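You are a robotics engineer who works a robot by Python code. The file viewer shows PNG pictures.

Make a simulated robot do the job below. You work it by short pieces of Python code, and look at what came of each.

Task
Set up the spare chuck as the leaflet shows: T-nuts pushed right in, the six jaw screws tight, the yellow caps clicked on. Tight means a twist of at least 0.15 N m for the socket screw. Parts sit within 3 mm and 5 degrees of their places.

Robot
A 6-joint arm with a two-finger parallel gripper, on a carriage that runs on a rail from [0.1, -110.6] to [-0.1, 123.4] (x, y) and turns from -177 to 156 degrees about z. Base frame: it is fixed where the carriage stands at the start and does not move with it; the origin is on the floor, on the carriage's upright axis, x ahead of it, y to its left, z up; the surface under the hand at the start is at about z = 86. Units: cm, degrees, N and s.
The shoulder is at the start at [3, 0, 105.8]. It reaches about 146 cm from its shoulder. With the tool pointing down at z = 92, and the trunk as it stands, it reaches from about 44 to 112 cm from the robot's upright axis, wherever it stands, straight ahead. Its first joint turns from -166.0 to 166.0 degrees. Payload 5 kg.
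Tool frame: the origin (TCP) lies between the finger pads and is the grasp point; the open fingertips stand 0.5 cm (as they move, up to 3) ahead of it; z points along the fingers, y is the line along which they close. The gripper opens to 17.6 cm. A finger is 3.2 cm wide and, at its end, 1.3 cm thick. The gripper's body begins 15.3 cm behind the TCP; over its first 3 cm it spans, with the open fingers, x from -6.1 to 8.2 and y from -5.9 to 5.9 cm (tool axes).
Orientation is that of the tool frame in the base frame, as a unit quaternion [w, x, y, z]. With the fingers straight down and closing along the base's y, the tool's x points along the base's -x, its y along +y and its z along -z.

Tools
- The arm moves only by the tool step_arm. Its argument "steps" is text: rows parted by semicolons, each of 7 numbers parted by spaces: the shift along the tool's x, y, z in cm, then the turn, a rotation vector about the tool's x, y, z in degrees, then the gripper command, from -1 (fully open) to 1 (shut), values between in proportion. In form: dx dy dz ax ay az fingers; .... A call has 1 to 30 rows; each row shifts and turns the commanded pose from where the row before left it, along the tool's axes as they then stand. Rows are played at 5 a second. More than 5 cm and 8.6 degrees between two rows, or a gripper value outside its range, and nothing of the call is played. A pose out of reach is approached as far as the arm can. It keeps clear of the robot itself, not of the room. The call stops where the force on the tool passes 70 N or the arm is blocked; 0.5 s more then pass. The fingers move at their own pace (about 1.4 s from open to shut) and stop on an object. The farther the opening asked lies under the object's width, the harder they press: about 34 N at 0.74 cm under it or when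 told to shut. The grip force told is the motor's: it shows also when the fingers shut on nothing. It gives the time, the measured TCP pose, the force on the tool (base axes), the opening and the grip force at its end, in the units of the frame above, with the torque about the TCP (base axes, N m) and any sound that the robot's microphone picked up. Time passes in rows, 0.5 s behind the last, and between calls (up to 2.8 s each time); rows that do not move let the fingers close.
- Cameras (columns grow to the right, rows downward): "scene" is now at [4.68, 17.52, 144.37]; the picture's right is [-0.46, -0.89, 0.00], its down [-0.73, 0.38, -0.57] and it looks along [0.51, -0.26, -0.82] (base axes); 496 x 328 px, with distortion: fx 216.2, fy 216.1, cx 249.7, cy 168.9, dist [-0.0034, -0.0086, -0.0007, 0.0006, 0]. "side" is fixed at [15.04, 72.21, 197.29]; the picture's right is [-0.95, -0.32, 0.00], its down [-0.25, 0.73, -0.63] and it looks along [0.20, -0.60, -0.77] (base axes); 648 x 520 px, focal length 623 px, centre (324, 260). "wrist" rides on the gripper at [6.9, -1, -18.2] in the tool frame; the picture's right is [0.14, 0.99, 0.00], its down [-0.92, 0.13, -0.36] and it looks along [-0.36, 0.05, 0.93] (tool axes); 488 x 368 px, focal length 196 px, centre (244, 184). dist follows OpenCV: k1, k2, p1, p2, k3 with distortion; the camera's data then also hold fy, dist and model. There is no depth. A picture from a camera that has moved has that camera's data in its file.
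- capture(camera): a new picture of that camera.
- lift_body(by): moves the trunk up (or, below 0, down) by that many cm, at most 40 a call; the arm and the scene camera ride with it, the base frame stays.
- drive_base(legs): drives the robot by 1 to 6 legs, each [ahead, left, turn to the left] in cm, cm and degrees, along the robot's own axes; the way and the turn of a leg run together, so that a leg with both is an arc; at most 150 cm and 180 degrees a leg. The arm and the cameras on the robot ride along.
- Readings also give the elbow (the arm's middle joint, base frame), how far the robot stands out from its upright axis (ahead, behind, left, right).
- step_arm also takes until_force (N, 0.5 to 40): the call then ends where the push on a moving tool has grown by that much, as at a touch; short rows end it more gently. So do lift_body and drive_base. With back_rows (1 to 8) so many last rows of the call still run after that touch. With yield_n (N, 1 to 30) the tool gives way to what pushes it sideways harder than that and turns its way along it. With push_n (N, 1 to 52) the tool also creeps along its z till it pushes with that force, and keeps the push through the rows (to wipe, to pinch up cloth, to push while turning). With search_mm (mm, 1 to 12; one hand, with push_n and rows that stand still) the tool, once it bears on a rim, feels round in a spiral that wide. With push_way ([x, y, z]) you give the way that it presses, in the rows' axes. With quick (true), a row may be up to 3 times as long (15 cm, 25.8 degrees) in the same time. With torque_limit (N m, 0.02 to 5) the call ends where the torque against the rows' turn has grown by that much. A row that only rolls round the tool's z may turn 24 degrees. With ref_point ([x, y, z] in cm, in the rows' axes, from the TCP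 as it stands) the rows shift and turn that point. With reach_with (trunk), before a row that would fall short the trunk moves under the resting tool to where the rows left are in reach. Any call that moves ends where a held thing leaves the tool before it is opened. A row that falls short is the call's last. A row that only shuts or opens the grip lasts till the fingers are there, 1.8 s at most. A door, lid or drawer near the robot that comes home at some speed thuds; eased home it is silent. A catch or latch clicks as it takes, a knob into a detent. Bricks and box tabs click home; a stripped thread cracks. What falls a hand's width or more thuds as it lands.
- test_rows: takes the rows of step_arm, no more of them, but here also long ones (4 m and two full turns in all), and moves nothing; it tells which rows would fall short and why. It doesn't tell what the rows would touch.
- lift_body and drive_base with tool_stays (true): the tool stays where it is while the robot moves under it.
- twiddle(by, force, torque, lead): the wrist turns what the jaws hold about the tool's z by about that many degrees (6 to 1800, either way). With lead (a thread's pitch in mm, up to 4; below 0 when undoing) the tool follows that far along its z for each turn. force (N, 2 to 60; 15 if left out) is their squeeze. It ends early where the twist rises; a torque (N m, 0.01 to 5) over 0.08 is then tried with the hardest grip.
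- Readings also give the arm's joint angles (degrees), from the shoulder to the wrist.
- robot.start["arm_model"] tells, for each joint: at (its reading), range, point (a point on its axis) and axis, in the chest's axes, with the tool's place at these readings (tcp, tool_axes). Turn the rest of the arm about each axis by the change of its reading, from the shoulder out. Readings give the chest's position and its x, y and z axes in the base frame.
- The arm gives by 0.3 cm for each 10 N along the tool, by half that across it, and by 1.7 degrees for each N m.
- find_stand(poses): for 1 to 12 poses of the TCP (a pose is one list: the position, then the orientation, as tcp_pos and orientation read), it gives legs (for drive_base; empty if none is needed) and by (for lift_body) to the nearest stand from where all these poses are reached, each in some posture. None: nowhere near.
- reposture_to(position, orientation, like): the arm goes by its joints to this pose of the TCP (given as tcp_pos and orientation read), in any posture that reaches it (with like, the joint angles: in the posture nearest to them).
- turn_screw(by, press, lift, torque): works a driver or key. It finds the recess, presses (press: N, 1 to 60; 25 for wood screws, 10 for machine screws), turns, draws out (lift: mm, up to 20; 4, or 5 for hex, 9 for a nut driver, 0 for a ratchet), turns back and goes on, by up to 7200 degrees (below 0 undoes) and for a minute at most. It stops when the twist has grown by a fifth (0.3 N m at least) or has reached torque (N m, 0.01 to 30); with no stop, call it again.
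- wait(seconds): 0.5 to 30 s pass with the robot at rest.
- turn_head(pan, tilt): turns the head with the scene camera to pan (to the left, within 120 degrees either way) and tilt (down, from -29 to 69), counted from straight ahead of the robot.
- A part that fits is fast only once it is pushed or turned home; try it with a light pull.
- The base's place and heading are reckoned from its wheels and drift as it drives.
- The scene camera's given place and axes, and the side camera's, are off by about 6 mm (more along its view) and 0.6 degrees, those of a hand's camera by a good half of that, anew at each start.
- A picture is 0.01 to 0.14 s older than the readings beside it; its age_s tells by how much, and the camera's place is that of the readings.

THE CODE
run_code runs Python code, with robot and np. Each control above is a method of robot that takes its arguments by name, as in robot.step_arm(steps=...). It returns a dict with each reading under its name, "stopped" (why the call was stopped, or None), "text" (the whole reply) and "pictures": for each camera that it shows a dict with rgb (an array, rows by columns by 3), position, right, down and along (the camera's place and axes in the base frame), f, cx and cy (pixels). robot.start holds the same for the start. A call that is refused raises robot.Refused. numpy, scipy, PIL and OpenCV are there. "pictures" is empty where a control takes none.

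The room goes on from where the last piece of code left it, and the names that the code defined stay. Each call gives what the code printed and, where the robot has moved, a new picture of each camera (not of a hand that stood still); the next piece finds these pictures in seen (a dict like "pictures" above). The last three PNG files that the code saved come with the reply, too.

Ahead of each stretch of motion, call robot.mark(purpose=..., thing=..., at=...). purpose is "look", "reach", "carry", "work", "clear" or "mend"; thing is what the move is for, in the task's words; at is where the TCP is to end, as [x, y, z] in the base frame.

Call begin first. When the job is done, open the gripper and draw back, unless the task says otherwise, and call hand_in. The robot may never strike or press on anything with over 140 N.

Request:
begin()

```text
The code runs in /workdir/runs/start0.
clock: 0.0
tcp_pos: [57.81, -32.84, 115.26]
orientation: [0.0, 0.0, 1.0, 0.0]
wrist_force: [0.0, 0.1, -0.3]
moment: [0.03, 0.0, -0.03]
width: 17.62
grasp_force: 0.2
joint angles: [30.8, 14.5, 0.0, 104.7, 0.0, 60.8, -30.8]
elbow: [20.9, -10.4, 167.79]
trunk travel left (down, up): [-2.5, 32.5]
robot x, y, heading: [0.19, -0.01, -0.2]
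stands out: [64.6, 24.7, 146.5, 133.6]
chest position: [-0.04, -0.02, 105.8]
chest axes: [[1.0, 0.0, 0.0], [0.0, 1.0, 0.0], [0.0, 0.0, 1.0]]
head pan, tilt: [-27.5, 55.1]
at 0 s; pictures: scene, wrist, side
```

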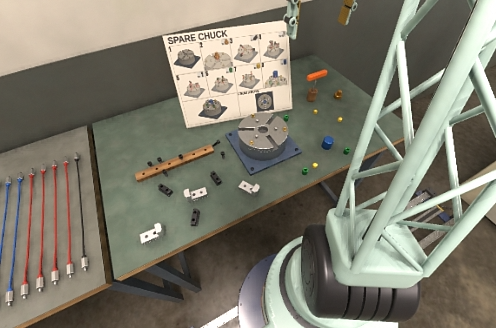

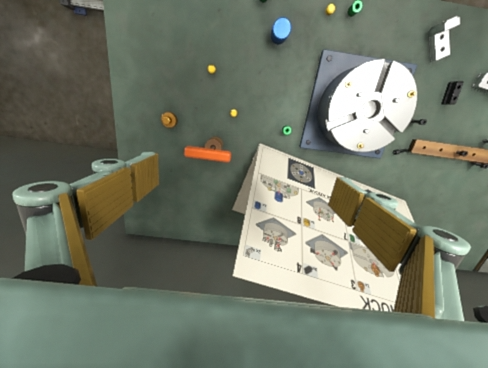

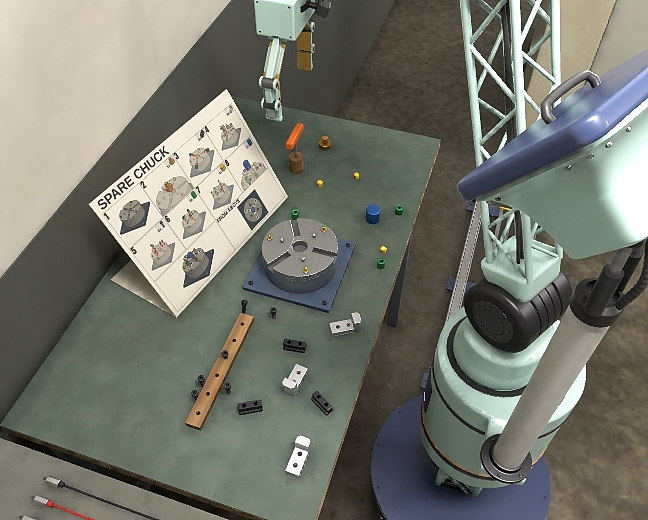

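```python
from PIL import Image
import cv2, json
print(robot.start.keys())
for k,v in robot.start.items():
    if k not in ('pictures',): print(k, v)
P=robot.start['pictures']
for c in P:
    print(c,{k:(v if k!='rgb' else v.shape) for k,v in P[c].items()})
def crop(p,box,s,name):
    im=Image.fromarray(p['rgb'] if isinstance(p,dict) else p).crop(box)
    im=im.resize((int(im.width*s),int(im.height*s)),Image.LANCZOS); im.save(name)
crop(P['side'],(80,80,300,330),5,'a.png')
crop(P['scene'],(155,15,305,135),7,'b.png')
crop(P['wrist'],(225,135,425,320),5,'c.png')
```

```text
dict_keys(['stopped', 'text', 'clock', 'tcp_pos', 'orientation', 'wrist_force', 'moment', 'width', 'grasp_force', 'joint angles', 'elbow', 'trunk travel left (down, up)', 'robot x, y, heading', 'stands out', 'chest position', 'chest axes', 'head pan, tilt', 'pictures', 'arm_model'])
stopped None
text clock: 0.0
tcp_pos: [57.81, -32.84, 115.26]
orientation: [0.0, 0.0, 1.0, 0.0]
wrist_force: [0.0, 0.1, -0.3]
moment: [0.03, 0.0, -0.03]
width: 17.62
grasp_force: 0.2
joint angles: [30.8, 14.5, 0.0, 104.7, 0.0, 60.8, -30.8]
elbow: [20.9, -10.4, 167.79]
trunk travel left (down, up): [-2.5, 32.5]
robot x, y, heading: [0.19, -0.01, -0.2]
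stands out: [64.6, 24.7, 146.5, 133.6]
chest position: [-0.04, -0.02, 105.8]
chest axes: [[1.0, 0.0, 0.0], [0.0, 1.0, 0.0], [0.0, 0.0, 1.0]]
head pan, tilt: [-27.5, 55.1]
clock 0.0
tcp_pos [57.81, -32.84, 115.26]
orientation [0.0, 0.0, 1.0, 0.0]
wrist_force [0.0, 0.1, -0.3]
moment [0.03, 0.0, -0.03]
width 17.62
grasp_force 0.2
joint angles [30.8, 14.5, 0.0, 104.7, 0.0, 60.8, -30.8]
elbow [20.9, -10.4, 167.79]
trunk travel left (down, up) [-2.5, 32.5]
robot x, y, heading [0.19, -0.01, -0.2]
stands out [64.6, 24.7, 146.5, 133.6]
chest position [-0.04, -0.02, 105.8]
chest axes [[1.0, 0.0, 0.0], [0.0, 1.0, 0.0], [0.0, 0.0, 1.0]]
head pan, tilt [-27.5, 55.1]
arm_model {'at': [30.84, 14.46, 0.0, 104.69, 0.0, 60.85, -30.84], 'range': [[-164.0, 164.0], [-84.0, 118.0], [0.0, 0.0], [2.0, 147.0], [-164.0, 164.0], [-115.0, 115.0], [-172.0, 172.0]], 'point': [[3.0, 0.0, -17.8], [3.0, 0.0, 0.0], [7.18, -2.49, 18.87], [20.67, -10.55, 61.78], [33.84, -18.41, 58.38], [57.82, -32.73, 42.8], [57.82, -32.73, 35.8]], 'axis': [[0.0, 0.0, -1.0], [0.5126, 0.8586, 0.0], [0.0, 0.0, 0.0], [0.5126, 0.8586, 0.0], [0.7499, -0.4477, -0.4871], [0.5126, 0.8586, 0.0], [0.0, -0.0001, -1.0]], 'slides': [False, False, False, False, False, False, False], 'tcp': [57.82, -32.73, 9.5], 'tool_axes': [[-1.0, 0.0, 0.0], [0.0, 1.0, -0.0001], [0.0, -0.0001, -1.0]]}
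scene {'position': array([  4.68,  17.52, 144.37]), 'right': array([-0.4618, -0.887 ,  0.    ]), 'down': array([-0.7275,  0.3788, -0.5721]), 'along': array([ 0.5074, -0.2642, -0.8202]), 'f': 216.2, 'cx': 249.7, 'cy': 168.9, 'fy': 216.1, 'dist': array([-0.0034, -0.0086, -0.0007,  0.0006,  0.    ]), 'model': 'radial', 'age_s': 0.047, 'rgb': (328, 496, 3)}
wrist {'position': array([ 51.09, -33.71, 133.55]), 'right': array([-0.1374,  0.9905,  0.0012]), 'down': array([0.9231, 0.1276, 0.3628]), 'along': array([ 0.3592,  0.0509, -0.9318]), 'f': 196.5, 'cx': 244.0, 'cy': 184.0, 'age_s': 0.036, 'rgb': (368, 488, 3)}
side {'position': array([ 15.04,  72.21, 197.29]), 'right': array([-0.947 , -0.3214,  0.    ]), 'down': array([-0.2489,  0.7334, -0.6327]), 'along': array([ 0.2033, -0.5991, -0.7744]), 'f': 622.9, 'cx': 324.0, 'cy': 260.0, 'age_s': 0.043, 'rgb': (520, 648, 3)}
at 0 s; pictures: a.png, b.png, c.png
```

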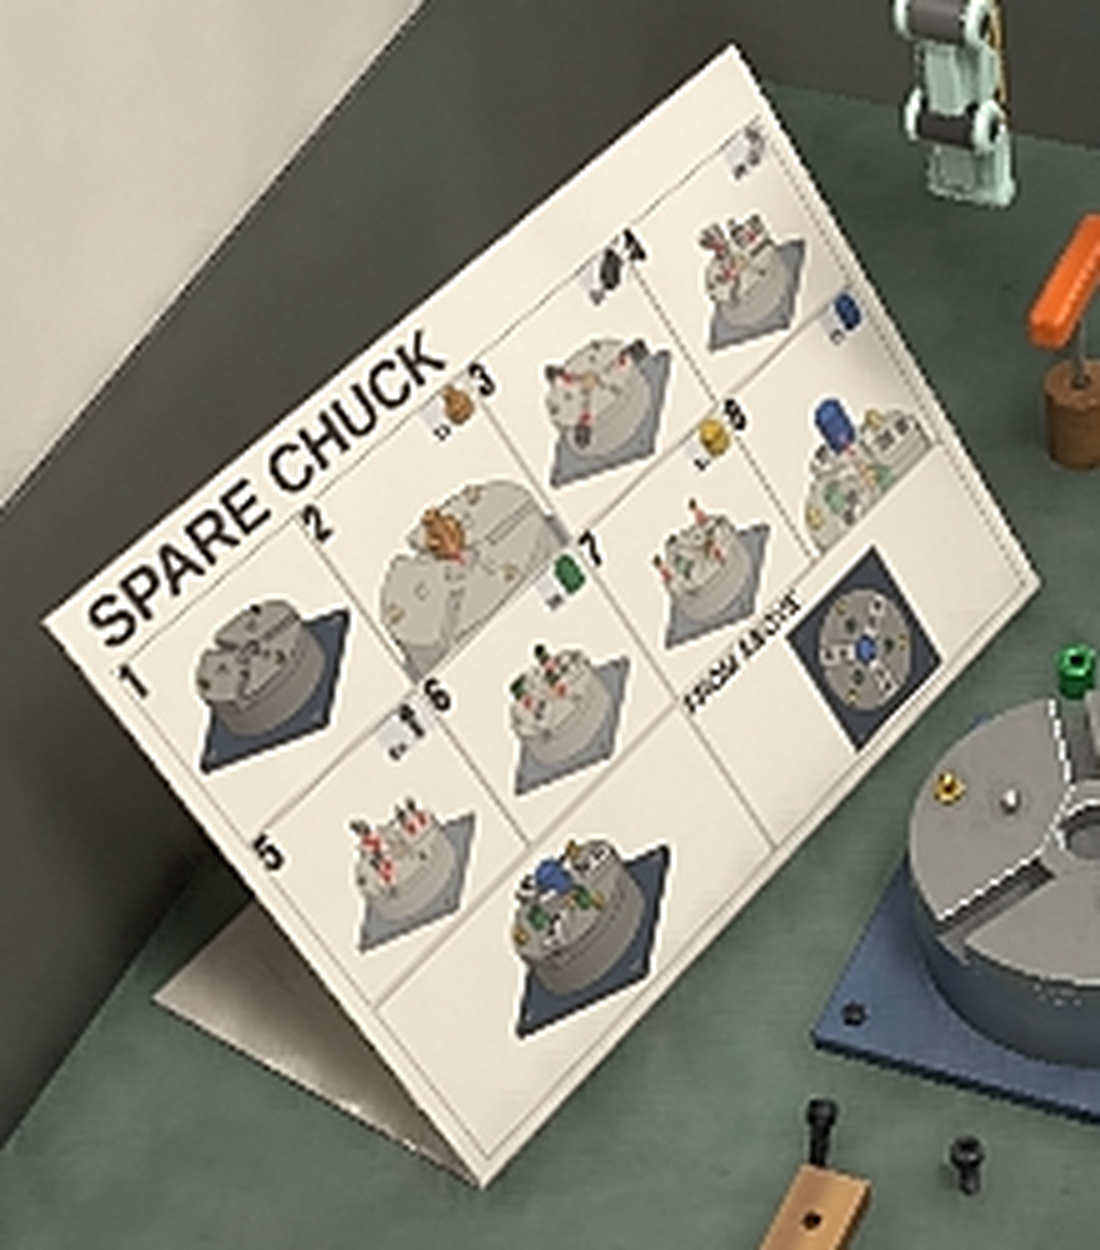

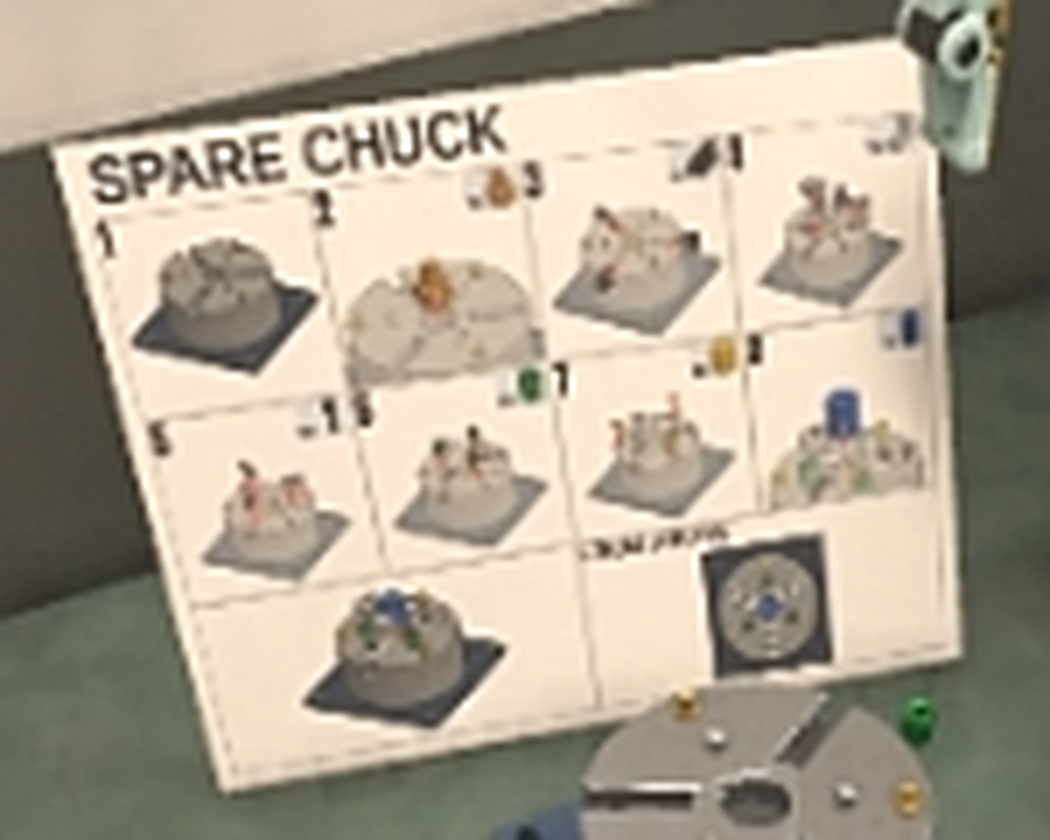

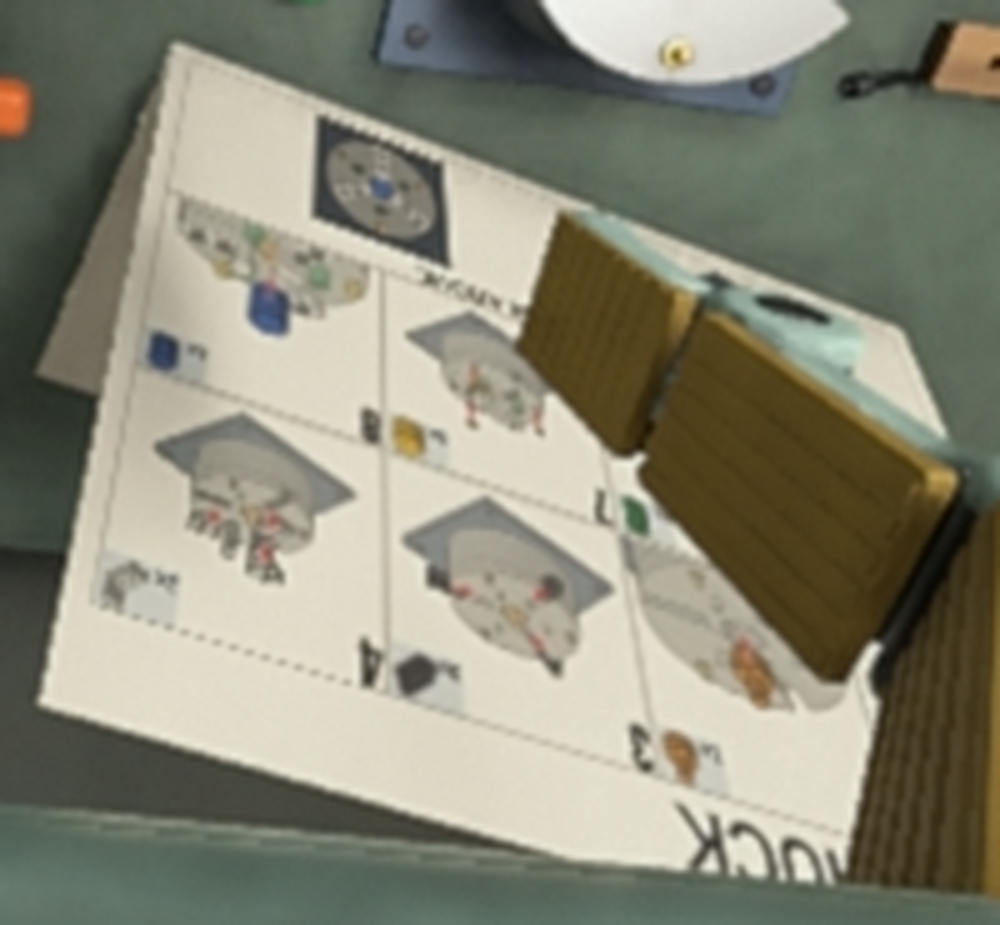

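```python
crop(P['side'],(170,270,380,490),5,'a.png')
crop(P['side'],(230,110,420,320),6,'b.png')
crop(P['wrist'],(140,0,488,180),4,'c.png')
```

```text
at 0 s; pictures: a.png, b.png, c.png
```

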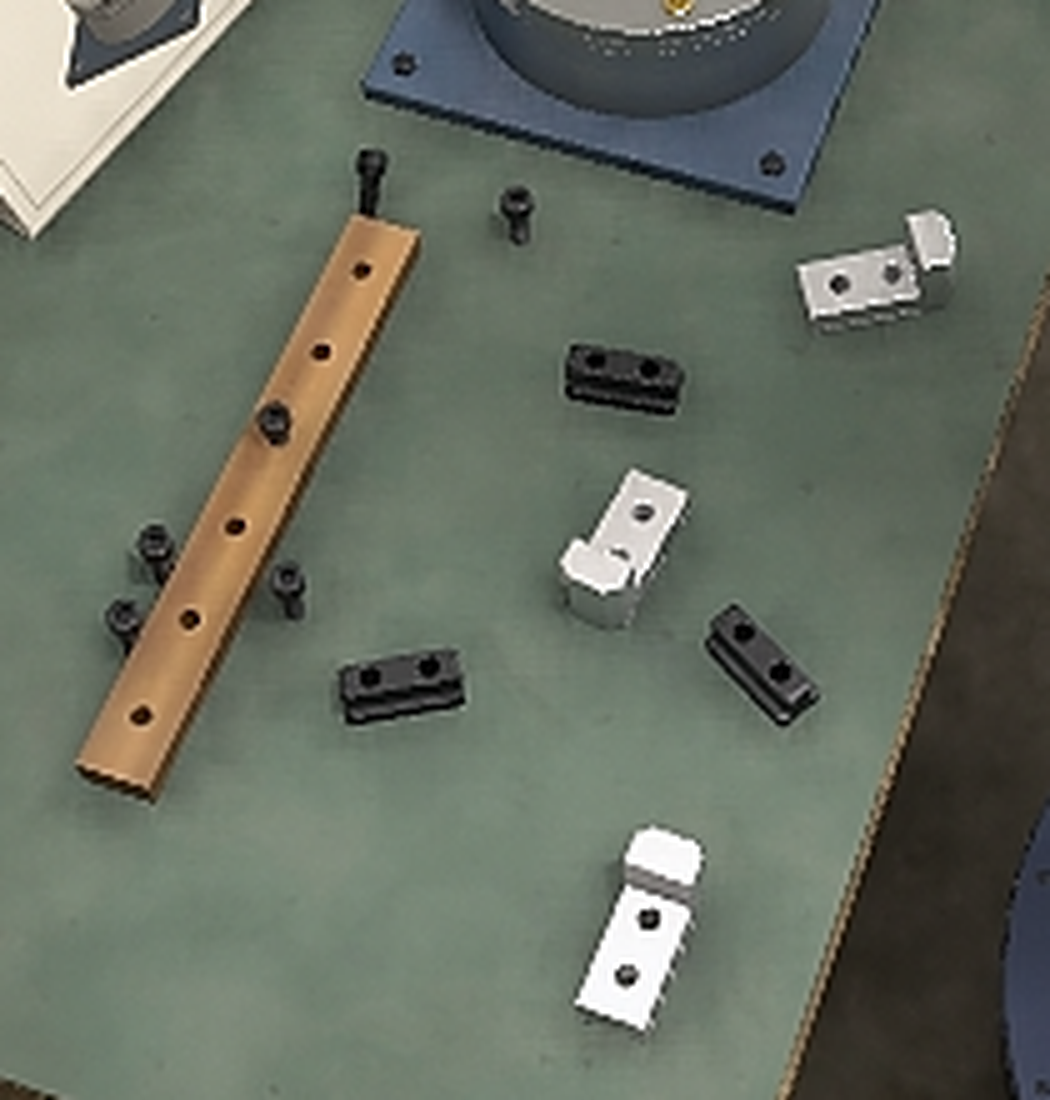

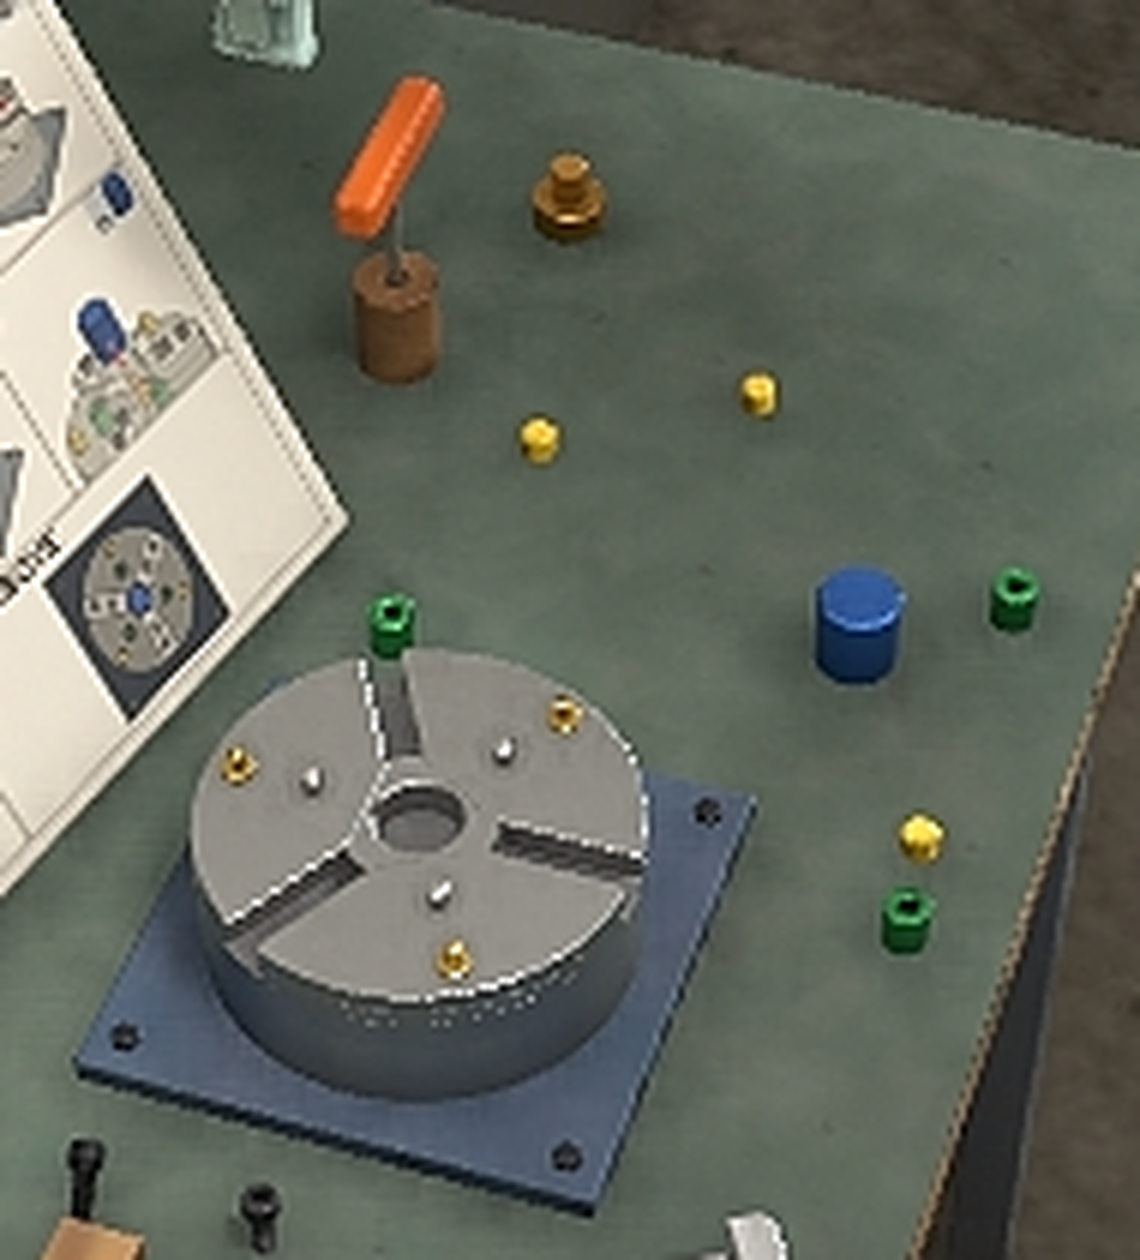

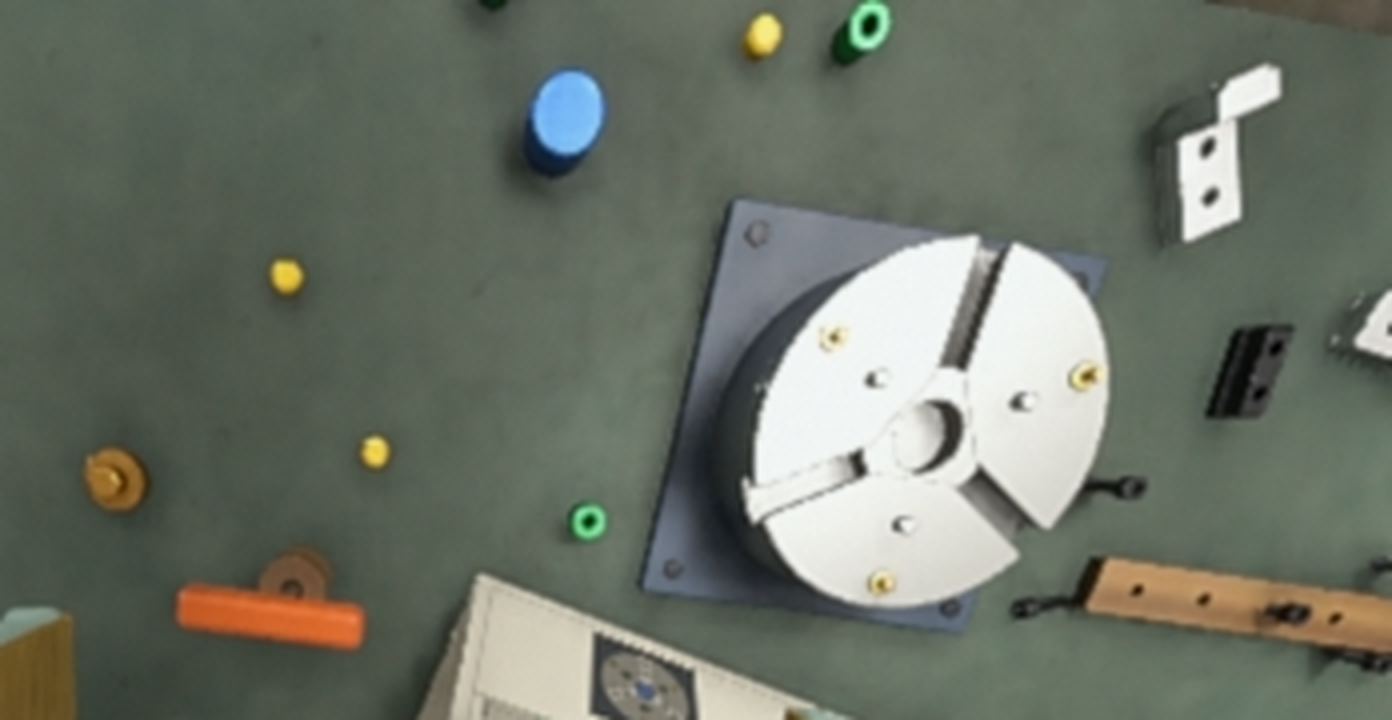

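```python
from scipy.spatial.transform import Rotation as Rot
from scipy.optimize import least_squares
np.set_printoptions(precision=2,suppress=True,linewidth=160)
def camR(p):
    R=np.array([p['right'],p['down'],p['along']],float)
    u,s,vt=np.linalg.svd(R); return u@vt
def proj(p,X):
    X=np.atleast_2d(np.array(X,float)); c=(X-p['position'])@camR(p).T
    x=c[:,0]/c[:,2]; y=c[:,1]/c[:,2]
    if 'dist' in p:
        k1,k2,p1,p2,k3=p['dist']; r2=x*x+y*y; f=1+k1*r2+k2*r2*r2+k3*r2**3
        x,y=x*f+2*p1*x*y+p2*(r2+2*x*x), y*f+p1*(r2+2*y*y)+2*p2*x*y
    return np.stack([p['f']*x+p['cx'],p.get('fy',p['f'])*y+p['cy']],1)
def ray(p,uv):
    u,v=uv
    if 'dist' in p:
        K=np.array([[p['f'],0,p['cx']],[0,p.get('fy',p['f']),p['cy']],[0,0,1]])
        x,y=cv2.undistortPoints(np.array([[[u,v]]],float),K,np.array(p['dist']))[0,0]
    else: x,y=(u-p['cx'])/p['f'],(v-p['cy'])/p['f']
    d=np.array([x,y,1])@camR(p); return d/np.linalg.norm(d)
def onz(p,uv,z):
    d=ray(p,uv); return p['position']+d*(z-p['position'][2])/d[2]
def tri(obs):
    A=np.zeros((3,3));b=np.zeros(3)
    for p,uv in obs:
        d=ray(p,uv);M=np.eye(3)-np.outer(d,d);A+=M;b+=M@p['position']
    X=np.linalg.solve(A,b)
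    return X,[np.round(proj(p,X)[0]-uv,1).tolist() for p,uv in obs]
S0,W0,C0=P['side'],P['wrist'],P['scene']
def rect(p,quad,size,name=None):
    H=cv2.getPerspectiveTransform(np.float32([[0,0],[size[0],0],[size[0],size[1]],[0,size[1]]]),np.float32(quad))
    im=cv2.warpPerspective(p['rgb'],H,size,flags=cv2.INTER_LANCZOS4|cv2.WARP_INVERSE_MAP)
    if name: Image.fromarray(im).save(name)
    return im
qs=[(80+45/5-.5,80+622/5-.5),(80+733/5-.5,80+45/5-.5),(80+1040/5-.5,80+582/5-.5),(80+484/5-.5,80+1188/5-.5)]
rect(S0,qs,(1400,1100),'a.png')
qc=[(155+52/7-.5,15+145/7-.5),(155+925/7-.5,15+35/7-.5),(155+962/7-.5,15+657/7-.5),(155+224/7-.5,15+792/7-.5)]
for a,b in zip(qs,qc): print(tri([(S0,a),(C0,b)]))
print(tri([(S0,qs[2]),(W0,(225+175/5-.5,135+42/5-.5))]))
print(tri([(S0,qs[1]),(W0,(225+40/5-.5,135+705/5-.5))]))
crop(C0,(120,60,370,260),5,'b.png')
```

```text
(array([ 84.14,   7.92, 112.26]), [[-0.0, 0.6], [0.2, -0.4]])
(array([ 74.15, -33.12, 112.89]), [[-0.2, 0.6], [0.3, -0.3]])
(array([ 59.64, -30.61,  86.  ]), [[-0.0, 0.2], [0.1, -0.1]])
(array([69.35, 11.11, 85.59]), [[0.1, 0.2], [0.0, -0.1]])
(array([ 58.51, -28.97,  87.87]), [[1.6, 0.3], [0.1, 1.7]])
(array([ 73.31, -32.39, 113.12]), [[1.7, 2.3], [-1.3, 4.7]])
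at 0 s; pictures: a.png, b.png
```

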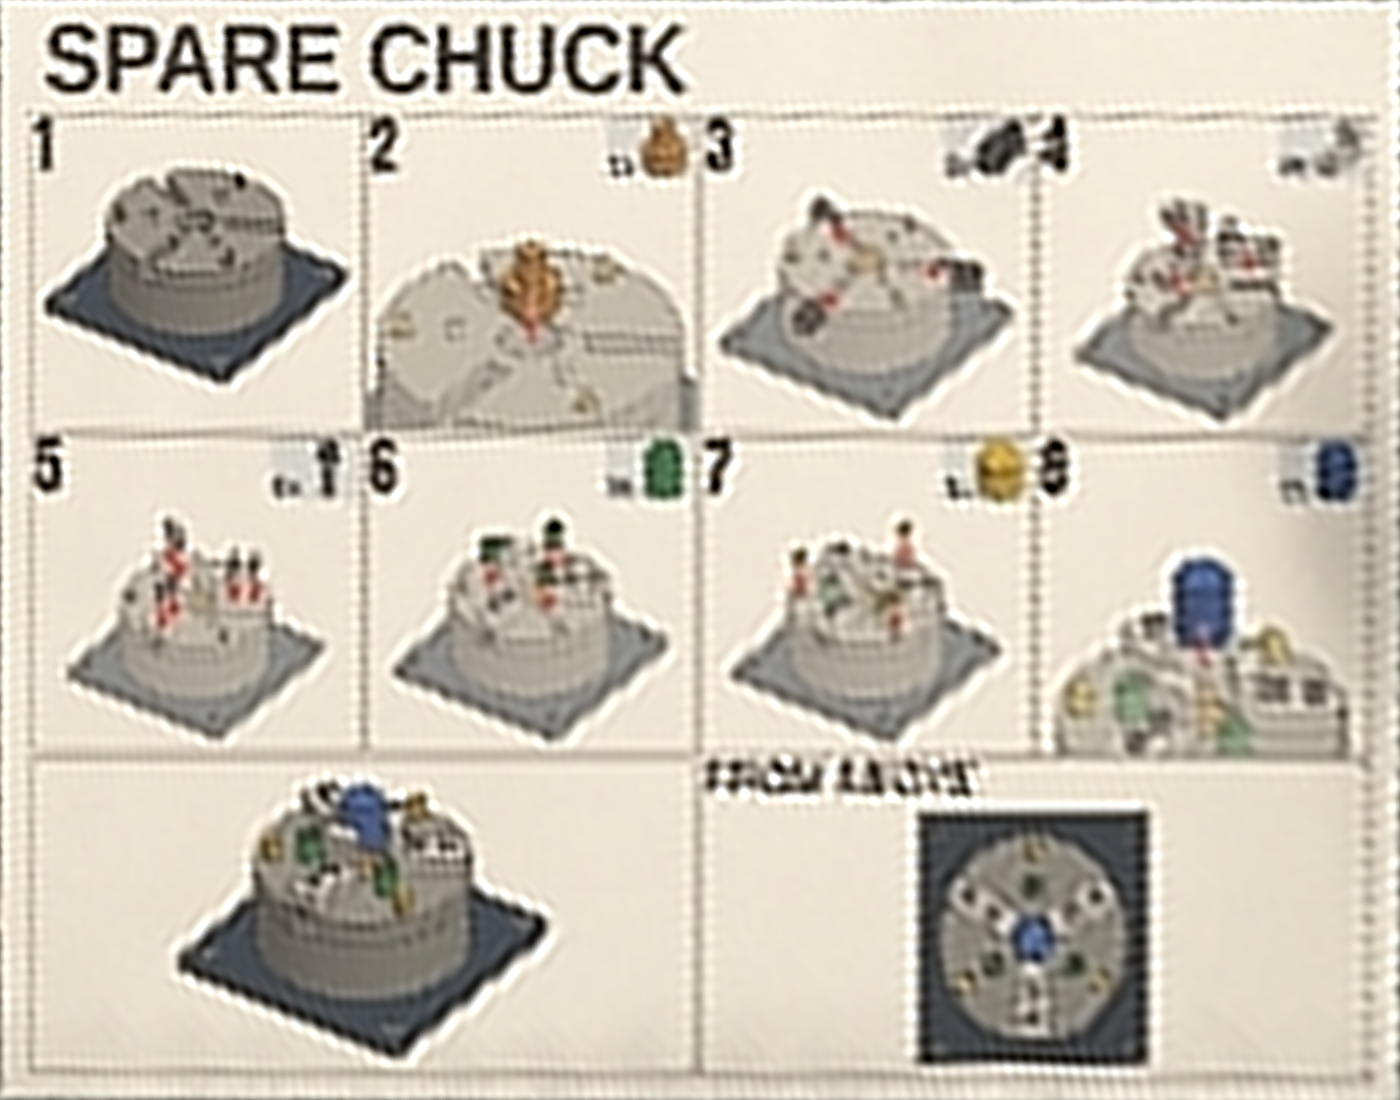

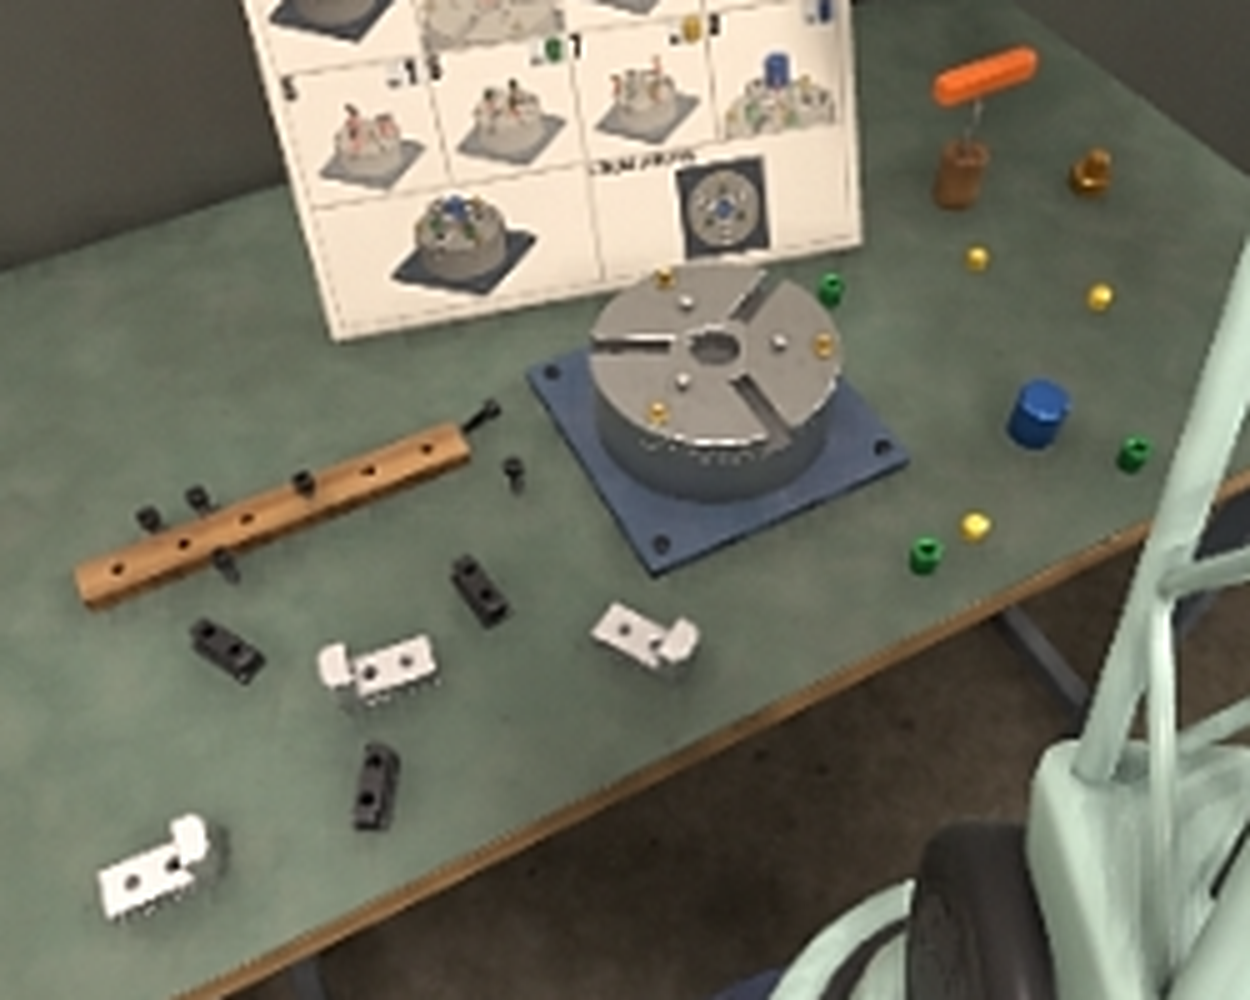

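```python
sb=lambda x,y:(S0,(230+x/6,110+y/6))
sa=lambda x,y:(S0,(170+x/5,270+y/5))
cb=lambda x,y:(C0,(120+x/5,60+y/5))
wc=lambda x,y:(W0,(140+x/4,y/4))
obs0={
'bore':[sb(417,817),cb(714,348),wc(927,436)],
'pinA':[sb(313,775),cb(686,301),wc(906,524)],
'pinB':[sb(505,746),cb(780,341),wc(880,378)],
'pinC':[sb(441,890),cb(683,380),wc(1027,400)],
'nipA':[sb(238,763),cb(665,277),wc(882,583)],
'nipB':[sb(565,712),cb(824,345),wc(834,336)],
'nipC':[sb(454,957),cb(658,411),wc(1087,375)],
'bolt1':[sb(124,1036),cb(552,372),wc(950,608)],
'bolt2':[sb(567,1156),cb(661,544)],
'bolt3':[sb(707,811),cb(883,447),wc(757,233)],
'bushtop':[sb(569,168),cb(1099,158),wc(103,474)],
'bluetop':[sb(860,594),cb(1044,397),wc(568,112)],
'g1':[sb(393,611),cb(833,283),wc(589,522)],
'g2':[sb(1016,585),cb(1137,447)],
'g3':[sb(909,905),cb(928,548),wc(868,24)],
'y1':[sb(540,438),cb(977,258),wc(375,452)],
'y2':[sb(759,394),cb(1100,297),wc(287,276)],
'y3':[sb(921,836),cb(975,526),wc(763,36)],
'key':[sb(390,155),cb(986,76),wc(271,617)],
'stand':[sb(397,277),cb(966,150),wc(293,588)],
'j1h1':[sa(840,284),cb(625,629),wc(1210,196)],
'j1h2':[sa(892,273),wc(1208,147)],
'j2h1':[sa(643,512),cb(406,661)],
'j3h1':[sa(626,975),cb(132,882)],
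'j3h2':[sa(649,918),cb(174,864)],
't1h1':[sa(595,360),cb(469,570),wc(1261,392)],
't1h2':[sa(650,369),cb(486,594),wc(1276,347)],
't2h1':[sa(371,677),cb(211,635)],
't2h2':[sa(429,666),cb(241,655)],
't3h1':[sa(744,632),cb(376,762)],
't3h2':[sa(780,671),cb(367,799)],
's1':[sa(372,160),cb(492,408),wc(1022,608)],
's2':[sa(517,198),cb(514,466),wc(1135,486)],
's3':[sa(274,415),cb(303,480),wc(1298,612)],
's4':[sa(154,538),cb(197,497)],
's5':[sa(123,612),cb(148,517)],
's6':[sa(288,574),cb(223,559)],
'r1':[sa(361,270),cb(427,449),wc(1138,590)],
'r2':[sa(321,351),cb(368,471),wc(1203,600)],
'r4':[sa(235,526),cb(247,519),wc(1336,618)],
'r5':[sa(190,619),cb(184,544)],
'r6':[sa(141,715),cb(118,569)],
}
for k,o in obs0.items():
    X,r=tri(o); X2,_=tri(o[:2]); print(k,X,r,X2)
```

```text
bore [48.17 -9.78 93.81] [[1.5, 0.5], [-0.5, -0.6], [-0.6, 0.7]] [ 48.77 -10.41  92.88]
pinA [52.17 -9.81 94.62] [[1.6, 0.5], [-0.6, -0.6], [-0.7, 0.7]] [ 52.85 -10.49  93.66]
pinB [ 46.08 -13.36  94.66] [[1.2, 0.4], [-0.7, -0.7], [-0.8, 0.1]] [ 46.65 -14.16  93.62]
pinC [46.04 -6.28 94.51] [[1.2, 0.5], [-0.5, -0.6], [-0.7, 0.2]] [46.49 -6.8  93.71]
nipA [55.11 -9.77 94.33] [[1.6, 0.3], [-0.6, -0.4], [-0.7, 0.8]] [ 55.81 -10.42  93.42]
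nipB [ 44.65 -15.86  94.41] [[1.0, 0.4], [-0.7, -0.6], [-0.8, -0.1]] [ 45.16 -16.66  93.41]
nipC [44.65 -3.79 94.23] [[1.2, 0.5], [-0.5, -0.6], [-0.7, 0.4]] [45.07 -4.24 93.48]
bolt1 [56.62 -1.33 87.75] [[1.9, 0.1], [-0.9, -0.3], [-0.9, 0.7]] [57.48 -2.   86.53]
bolt2 [40.02 -1.83 86.86] [[0.2, 0.5], [0.1, -0.3]] [40.02 -1.83 86.86]
bolt3 [ 39.67 -18.28  88.06] [[1.1, 0.2], [-1.0, -0.5], [-0.8, -0.4]] [ 40.23 -19.39  86.63]
bushtop [ 55.6  -49.77  90.4 ] [[2.2, 0.8], [-1.2, -0.5], [-1.2, 0.6]] [ 57.11 -52.54  88.21]
bluetop [ 36.82 -28.9   90.45] [[0.7, 0.5], [-0.9, -0.6], [-0.8, -1.0]] [ 37.28 -30.19  89.14]
g1 [ 54.47 -23.72  88.72] [[1.4, 0.4], [-1.0, -0.6], [-0.9, -0.1]] [ 55.36 -25.    87.24]
g2 [ 31.78 -34.52  87.23] [[-0.0, 0.2], [0.1, -0.1]] [ 31.78 -34.52  87.23]
g3 [ 31.12 -15.81  88.54] [[0.5, 0.3], [-0.7, -0.5], [-0.5, -0.9]] [ 31.36 -16.54  87.6 ]
y1 [ 52.47 -35.93  87.79] [[1.3, 0.3], [-1.1, -0.4], [-0.9, -0.3]] [ 53.38 -37.59  86.19]
y2 [ 44.59 -41.44  87.78] [[1.0, 0.4], [-1.3, -0.4], [-1.3, -1.1]] [ 45.35 -43.41  86.05]
y3 [ 31.71 -20.13  87.47] [[0.7, 0.3], [-1.0, -0.5], [-0.7, -1.1]] [ 32.07 -21.26  86.09]
key [ 59.97 -39.35  98.15] [[1.7, 0.7], [-1.0, -0.5], [-1.2, 0.4]] [ 61.09 -41.08  96.79]
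stand [ 59.83 -39.24  91.83] [[1.7, 0.4], [-1.0, -0.4], [-0.9, 0.4]] [ 60.98 -40.97  90.31]
j1h1 [35.05  3.55 87.77] [[0.9, 0.1], [-0.7, -0.4], [-0.7, -0.0]] [35.32  3.17 86.97]
j1h2 [33.27  2.46 87.94] [[0.2, -0.0], [-0.0, 0.3]] [33.27  2.46 87.94]
j2h1 [39.46 15.9  86.89] [[0.2, 0.3], [0.0, -0.2]] [39.46 15.9  86.89]
j3h1 [33.6  33.65 86.72] [[0.1, 0.2], [0.0, -0.1]] [33.6  33.65 86.72]
j3h2 [33.53 31.4  86.74] [[0.1, 0.2], [0.0, -0.2]] [33.53 31.4  86.74]
t1h1 [43.21 10.4  88.07] [[1.7, -0.0], [-0.8, -0.4], [-1.0, 0.7]] [43.72 10.05 87.1 ]
t1h2 [41.03 10.1  88.05] [[1.2, -0.0], [-0.6, -0.3], [-0.8, 0.5]] [41.38  9.83 87.32]
t2h1 [46.91 25.91 86.68] [[0.3, 0.6], [0.1, -0.4]] [46.91 25.91 86.68]
t2h2 [45.01 24.66 86.3 ] [[0.5, 0.9], [0.1, -0.7]] [45.01 24.66 86.3 ]
t3h1 [33.89 19.7  87.21] [[0.2, 0.2], [0.0, -0.2]] [33.89 19.7  87.21]
t3h2 [32.01 20.86 87.3 ] [[0.2, 0.3], [0.0, -0.3]] [32.01 20.86 87.3 ]
s1 [56.13  3.54 86.97] [[1.9, 0.5], [-0.6, -0.5], [-0.7, 0.7]] [56.84  3.07 85.98]
s2 [48.7   4.84 89.36] [[1.9, 0.4], [-0.8, -0.7], [-1.0, 0.6]] [49.36  4.33 88.24]
s3 [54.04 17.52 89.14] [[2.3, 0.2], [-0.9, -0.3], [-1.2, 1.1]] [54.77 17.23 88.14]
s4 [56.9  23.81 87.94] [[0.4, 1.0], [0.2, -0.6]] [56.9  23.81 87.94]
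s5 [56.65 27.07 87.99] [[0.3, 0.8], [0.1, -0.5]] [56.65 27.07 87.99]
s6 [51.25 23.57 87.94] [[0.5, 1.1], [0.2, -0.7]] [51.25 23.57 87.94]
r1 [54.1   9.2  87.66] [[2.0, 0.1], [-0.9, -0.4], [-1.0, 0.6]] [54.84  8.76 86.54]
r2 [54.13 13.37 87.59] [[1.8, 0.1], [-0.8, -0.3], [-0.9, 0.7]] [54.75 13.06 86.68]
r4 [54.08 21.79 87.48] [[2.0, -0.0], [-1.0, -0.4], [-1.3, 0.6]] [54.73 21.54 86.49]
r5 [54.7  25.78 86.41] [[0.2, 0.4], [0.1, -0.2]] [54.7  25.78 86.41]
r6 [54.73 30.05 86.39] [[0.2, 0.4], [0.1, -0.3]] [54.73 30.05 86.39]
at 0 s; pictures: none, as the robot has not moved
```

```python
def Rdown(yaw,tilt=0):
    # yaw about base z from the start orientation; tilt about tool y
    return (Rot.from_euler('z',yaw,degrees=True)*Rot.from_quat([0,1,0,0])*Rot.from_euler('y',tilt,degrees=True))
def q_of(R): x,y,z,w=R.as_quat(); return [float(w),float(x),float(y),float(z)]
def R_of(q): return Rot.from_quat([q[1],q[2],q[3],q[0]])
cur_p=np.array(robot.start['tcp_pos']); cur_R=R_of(robot.start['orientation'])
def rowto(p0,R0,p1,R1,g):
    d=R0.inv().apply(np.array(p1)-p0); a=(R0.inv()*R1).as_rotvec(degrees=True)
    return ' '.join('%.4f'%v for v in [*d,*a,g])
for nm,p in dict(bush=(55.6,-49.8,89),chuck=(48.2,-9.8,97),rim=(36,-9.8,96),y3=(31.7,-20.1,89),g3=(31.1,-15.8,89),j1=(34.5,3.2,89),t1=(42,10,89),t3=(33,20,89),j3=(33.6,32,89),j2=(39.4,17,89),g2=(31.3,-33,89)).items():
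    r=robot.test_rows(steps=rowto(cur_p,cur_R,p,Rdown(0),0))
    print(nm,r['text'])
    print('  ',robot.find_stand(poses=[list(map(float,p))+q_of(Rdown(0))])['text'])
```

```text
bush every row is in reach
   legs: []
by: 0.0
chuck every row is in reach
   legs: []
by: 0.0
rim would fall short: row 1 (row 1: joint 3 at its end (1 is at the shoulder); short by 2.5 cm and 0.0 degrees; no clear posture reaches the last pose from here; it does with the tool turned by [-11.0, 11.0, 0.0] degrees about the base axes; with reach_with the robot looks for a place from which the rows are in reach)
   legs: [[-0.01, 7.61, 0.0]]
by: 0.0
y3 would fall short: row 1 (row 1: joint 3 at its end (1 is at the shoulder); short by 5.7 cm and 0.0 degrees; no clear posture reaches the last pose from here; it does with the tool turned by [0.0, 15.0, 0.0] degrees about the base axes; with reach_with the robot looks for a place from which the rows are in reach)
   legs: [[-0.02, 15.0, 0.0]]
by: 0.0
g3 would fall short: row 1 (row 1: joint 3 at its end (1 is at the shoulder); short by 8.1 cm and 0.0 degrees; no clear posture reaches the last pose from here; it does with the tool turned by [0.0, 30.0, 0.0] degrees about the base axes; with reach_with the robot looks for a place from which the rows are in reach)
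   legs: [[-0.02, 15.0, 0.0]]
by: 0.0
j1 would fall short: row 1 (row 1: joint 3 at its end (1 is at the shoulder); short by 12.2 cm and 0.0 degrees; no clear posture reaches the last pose from here; it does with the tool turned by [-21.0, 21.0, 0.0] degrees about the base axes; with reach_with the robot looks for a place from which the rows are in reach)
   legs: [[-0.03, 30.11, 0.0]]
by: 0.0
t1 would fall short: row 1 (row 1: joint 3 at its end (1 is at the shoulder); short by 1.3 cm and 0.0 degrees; no clear posture reaches the last pose from here; it does with the tool turned by [-15.0, 0.0, 0.0] degrees about the base axes; with reach_with the robot looks for a place from which the rows are in reach)
   legs: [[0.01, -7.39, 0.0]]
by: 0.0
t3 would fall short: row 1 (row 1: the arm would meet the robot's body; short by 31.7 cm and 0.0 degrees; no clear posture reaches the last pose from here; it does with the tool turned by [-11.0, 11.0, 0.0] degrees about the base axes; with reach_with the robot looks for a place from which the rows are in reach)
   legs: [[0.02, -14.89, 0.0]]
by: 10.0
j3 would fall short: row 1 (row 1: the arm would meet the robot's body; short by 43.7 cm and 0.0 degrees; the last pose is in reach with the trunk moved by 10.0 cm; with reach_with the robot looks for a place from which the rows are in reach)
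   legs: []
by: 10.0
j2 would fall short: row 1 (row 1: joint 3 at its end (1 is at the shoulder); short by 2.5 cm and 0.0 degrees; no clear posture reaches the last pose from here; it does with the tool turned by [-15.0, 0.0, 0.0] degrees about the base axes; with reach_with the robot looks for a place from which the rows are in reach)
   legs: [[0.01, -7.39, 0.0]]
by: 0.0
g2 every row is in reach
   legs: []
by: 0.0
at 0 s; pictures: scene, wrist, side
```

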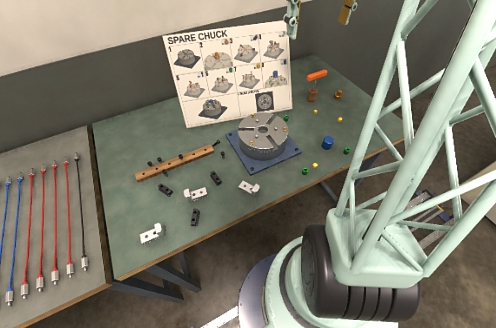

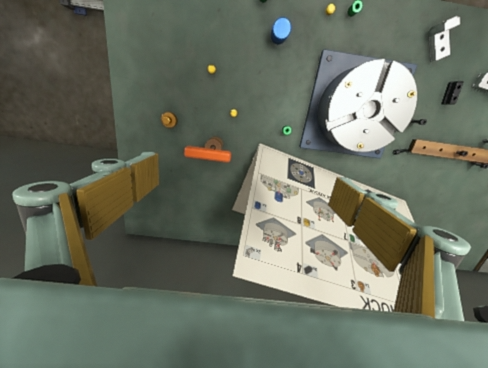

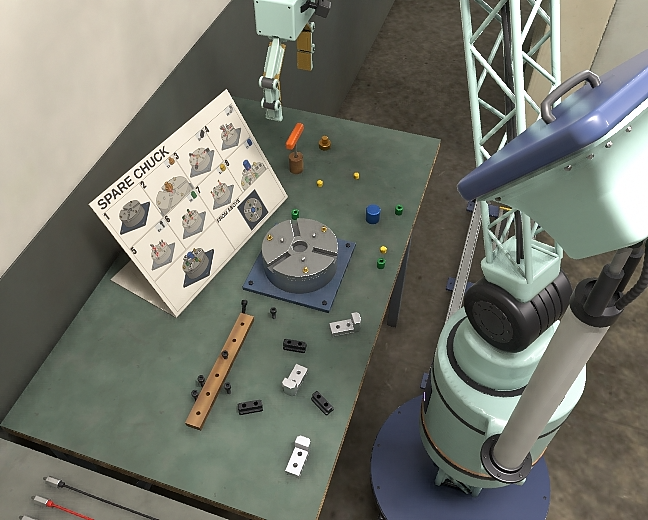

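```python
poses=[((55.6,-49.8,89),0),((48.2,-9.8,97),0),((36,-9.8,96),0),((31.3,-33,89),0),((31.1,-15.8,89),0),((34.5,3.2,89),30),((33,20,89),-30),((33.4,32,89),90),((56.2,27.3,91),0),((60,-39.3,100),90),((36.8,-29,91),0),((56,3.5,89),90)]
r=robot.find_stand(poses=[list(map(float,p))+q_of(Rdown(y)) for p,y in poses]); print(r['text'])
AM=robot.start['arm_model']
def fk(q):
    T=np.eye(4)
    for i in range(7):
        ax=np.array(AM['axis'][i],float)
        if np.linalg.norm(ax)<.5: continue
        R=Rot.from_rotvec(ax/np.linalg.norm(ax)*np.radians(q[i]-AM['at'][i])).as_matrix(); p=np.array(AM['point'][i])
        A=np.eye(4);A[:3,:3]=R;A[:3,3]=p-R@p;T=T@A
    return T[:3,:3]@np.array(AM['tcp'])+T[:3,3], Rot.from_matrix(T[:3,:3]@np.array(AM['tool_axes']).T)
def ik(p,R,stand,q0=None):
    y,h,z=stand; Rc=Rot.from_euler('z',h,degrees=True)
    pl=Rc.inv().apply(np.array(p,float)-[0,y,z]); Rl=Rc.inv()*R
    if q0 is None:
        az=np.degrees(np.arctan2(pl[1],pl[0]-3)); xa=Rl.apply([-1,0,0]); yw=np.degrees(np.arctan2(xa[1],xa[0]))
        q0=[-az,25,0,95,0,60,((az-yw+180)%360)-180]
    def f(q):
        a,b=fk(q); return np.r_[a-pl,(b.inv()*Rl).as_rotvec()*30,q[2]]
    s=least_squares(f,q0); return s.x,s.cost
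for p,y in poses: print(p,y,*ik(p,Rdown(y),(-66,55,105.8)))
```

```text
legs: [[0.06, -59.89, 0.0], [0.0, 0.0, -60.0]]
by: 30.0
(55.6, -49.8, 89) 0 [ 40.7   24.84   0.   129.77   0.01  25.39  14.29] 1.191449242094831e-27
(48.2, -9.8, 97) 0 [  5.86  28.48   0.   107.12   0.01  44.4   49.14] 2.429519814080766e-26
(36, -9.8, 96) 0 [ -2.47  24.27   0.   117.     0.01  38.74  57.46] 1.1181610975202062e-21
(31.3, -33, 89) 0 [  9.09  18.32   0.   144.98   0.02  16.71  45.9 ] 1.1885750827438275e-23
(31.1, -15.8, 89) 0 [ -3.39  25.08   0.   129.23   0.01  25.7   58.38] 2.450703817057409e-28
(34.5, 3.2, 89) 30 [ -8.84  35.45  -0.   105.69   0.01  38.85  33.83] 1.0820527439412255e-21
(33, 20, 89) -30 [-14.47  45.61  -0.    82.84   0.01  51.55  99.47] 5.200885021365324e-19
(33.4, 32, 89) 90 [-16.65  55.85   0.    59.71   0.01  64.44 -18.35] 5.2464388258308206e-27
(56.2, 27.3, 91) 0 [-4.05 61.83 -0.   43.62  0.01 74.55 59.04] 2.7293638172363755e-18
(60, -39.3, 100) 90 [ 32.42  21.31  -0.   115.78   0.01  42.92 -67.42] 1.3411273739512088e-24
(36.8, -29, 91) 0 [ 10.45  19.63   0.   136.47   0.01  23.91  44.54] 6.457361086681339e-28
(56, 3.5, 89) 90 [  4.    43.41  -0.    87.79   0.01  48.8  -39.  ] 1.0517046728359451e-20
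at 0 s; pictures: scene, wrist, side
```

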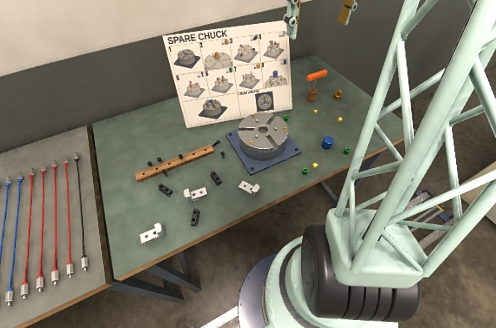

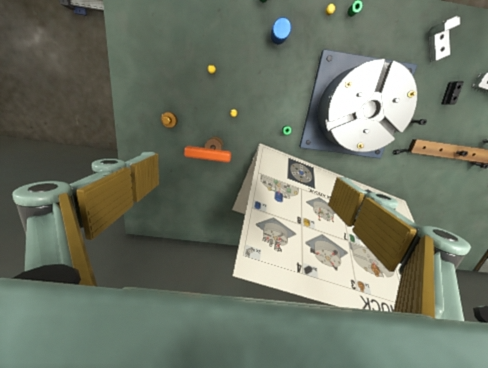

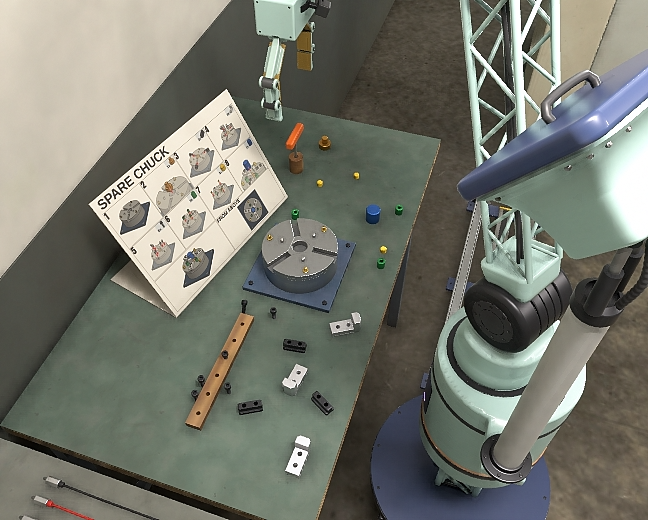

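```python
IMG={'W0':W0,'S0':S0,'C0':C0}
robot.mark(purpose='reach',thing='centre bush',at=[55.6,-49.8,90])
h=55.0
r=robot.drive_base(legs=[[0,0,h],[-66.5*np.sin(np.radians(h)),-66.5*np.cos(np.radians(h)),0]],tool_stays=True)
print(r['text'])
r=robot.turn_head(pan=-18,tilt=38); print(r['text'])
```

```text
clock: 21.4
tcp_pos: [58.13, -32.85, 115.33]
orientation: [-0.001, 0.004, 1.0, 0.0]
wrist_force: [-0.8, -0.4, -0.1]
moment: [-0.05, 0.01, 0.0]
width: 17.62
grasp_force: 0.0
joint angles: [26.2, 14.8, 0.0, 104.2, 0.1, 61.1, 29.1]
elbow: [20.22, -53.71, 167.38]
trunk travel left (down, up): [-2.5, 32.5]
robot x, y, heading: [0.57, -66.01, 54.8]
stands out: [181.3, 63.0, 133.6, 50.0]
chest position: [0.12, -65.99, 105.78]
chest axes: [[0.576, 0.8175, -0.0001], [-0.8175, 0.576, -0.0001], [0.0, 0.0001, 1.0]]
head pan, tilt: [-27.5, 55.1]
clock: 22.6
tcp_pos: [58.14, -32.86, 115.34]
orientation: [-0.001, 0.004, 1.0, 0.0]
wrist_force: [-0.1, 0.5, 0.5]
moment: [0.0, 0.01, 0.03]
width: 17.62
grasp_force: 0.0
joint angles: [26.2, 14.8, 0.0, 104.2, 0.1, 61.1, 29.1]
elbow: [20.22, -53.71, 167.38]
trunk travel left (down, up): [-2.5, 32.5]
robot x, y, heading: [0.58, -66.01, 54.8]
stands out: [181.3, 63.0, 133.6, 50.0]
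chest position: [0.13, -66.0, 105.78]
chest axes: [[0.576, 0.8175, 0.0], [-0.8175, 0.576, 0.0], [0.0, 0.0, 1.0]]
head pan, tilt: [-18.1, 38.1]
at 23 s; pictures: scene, wrist, side
```

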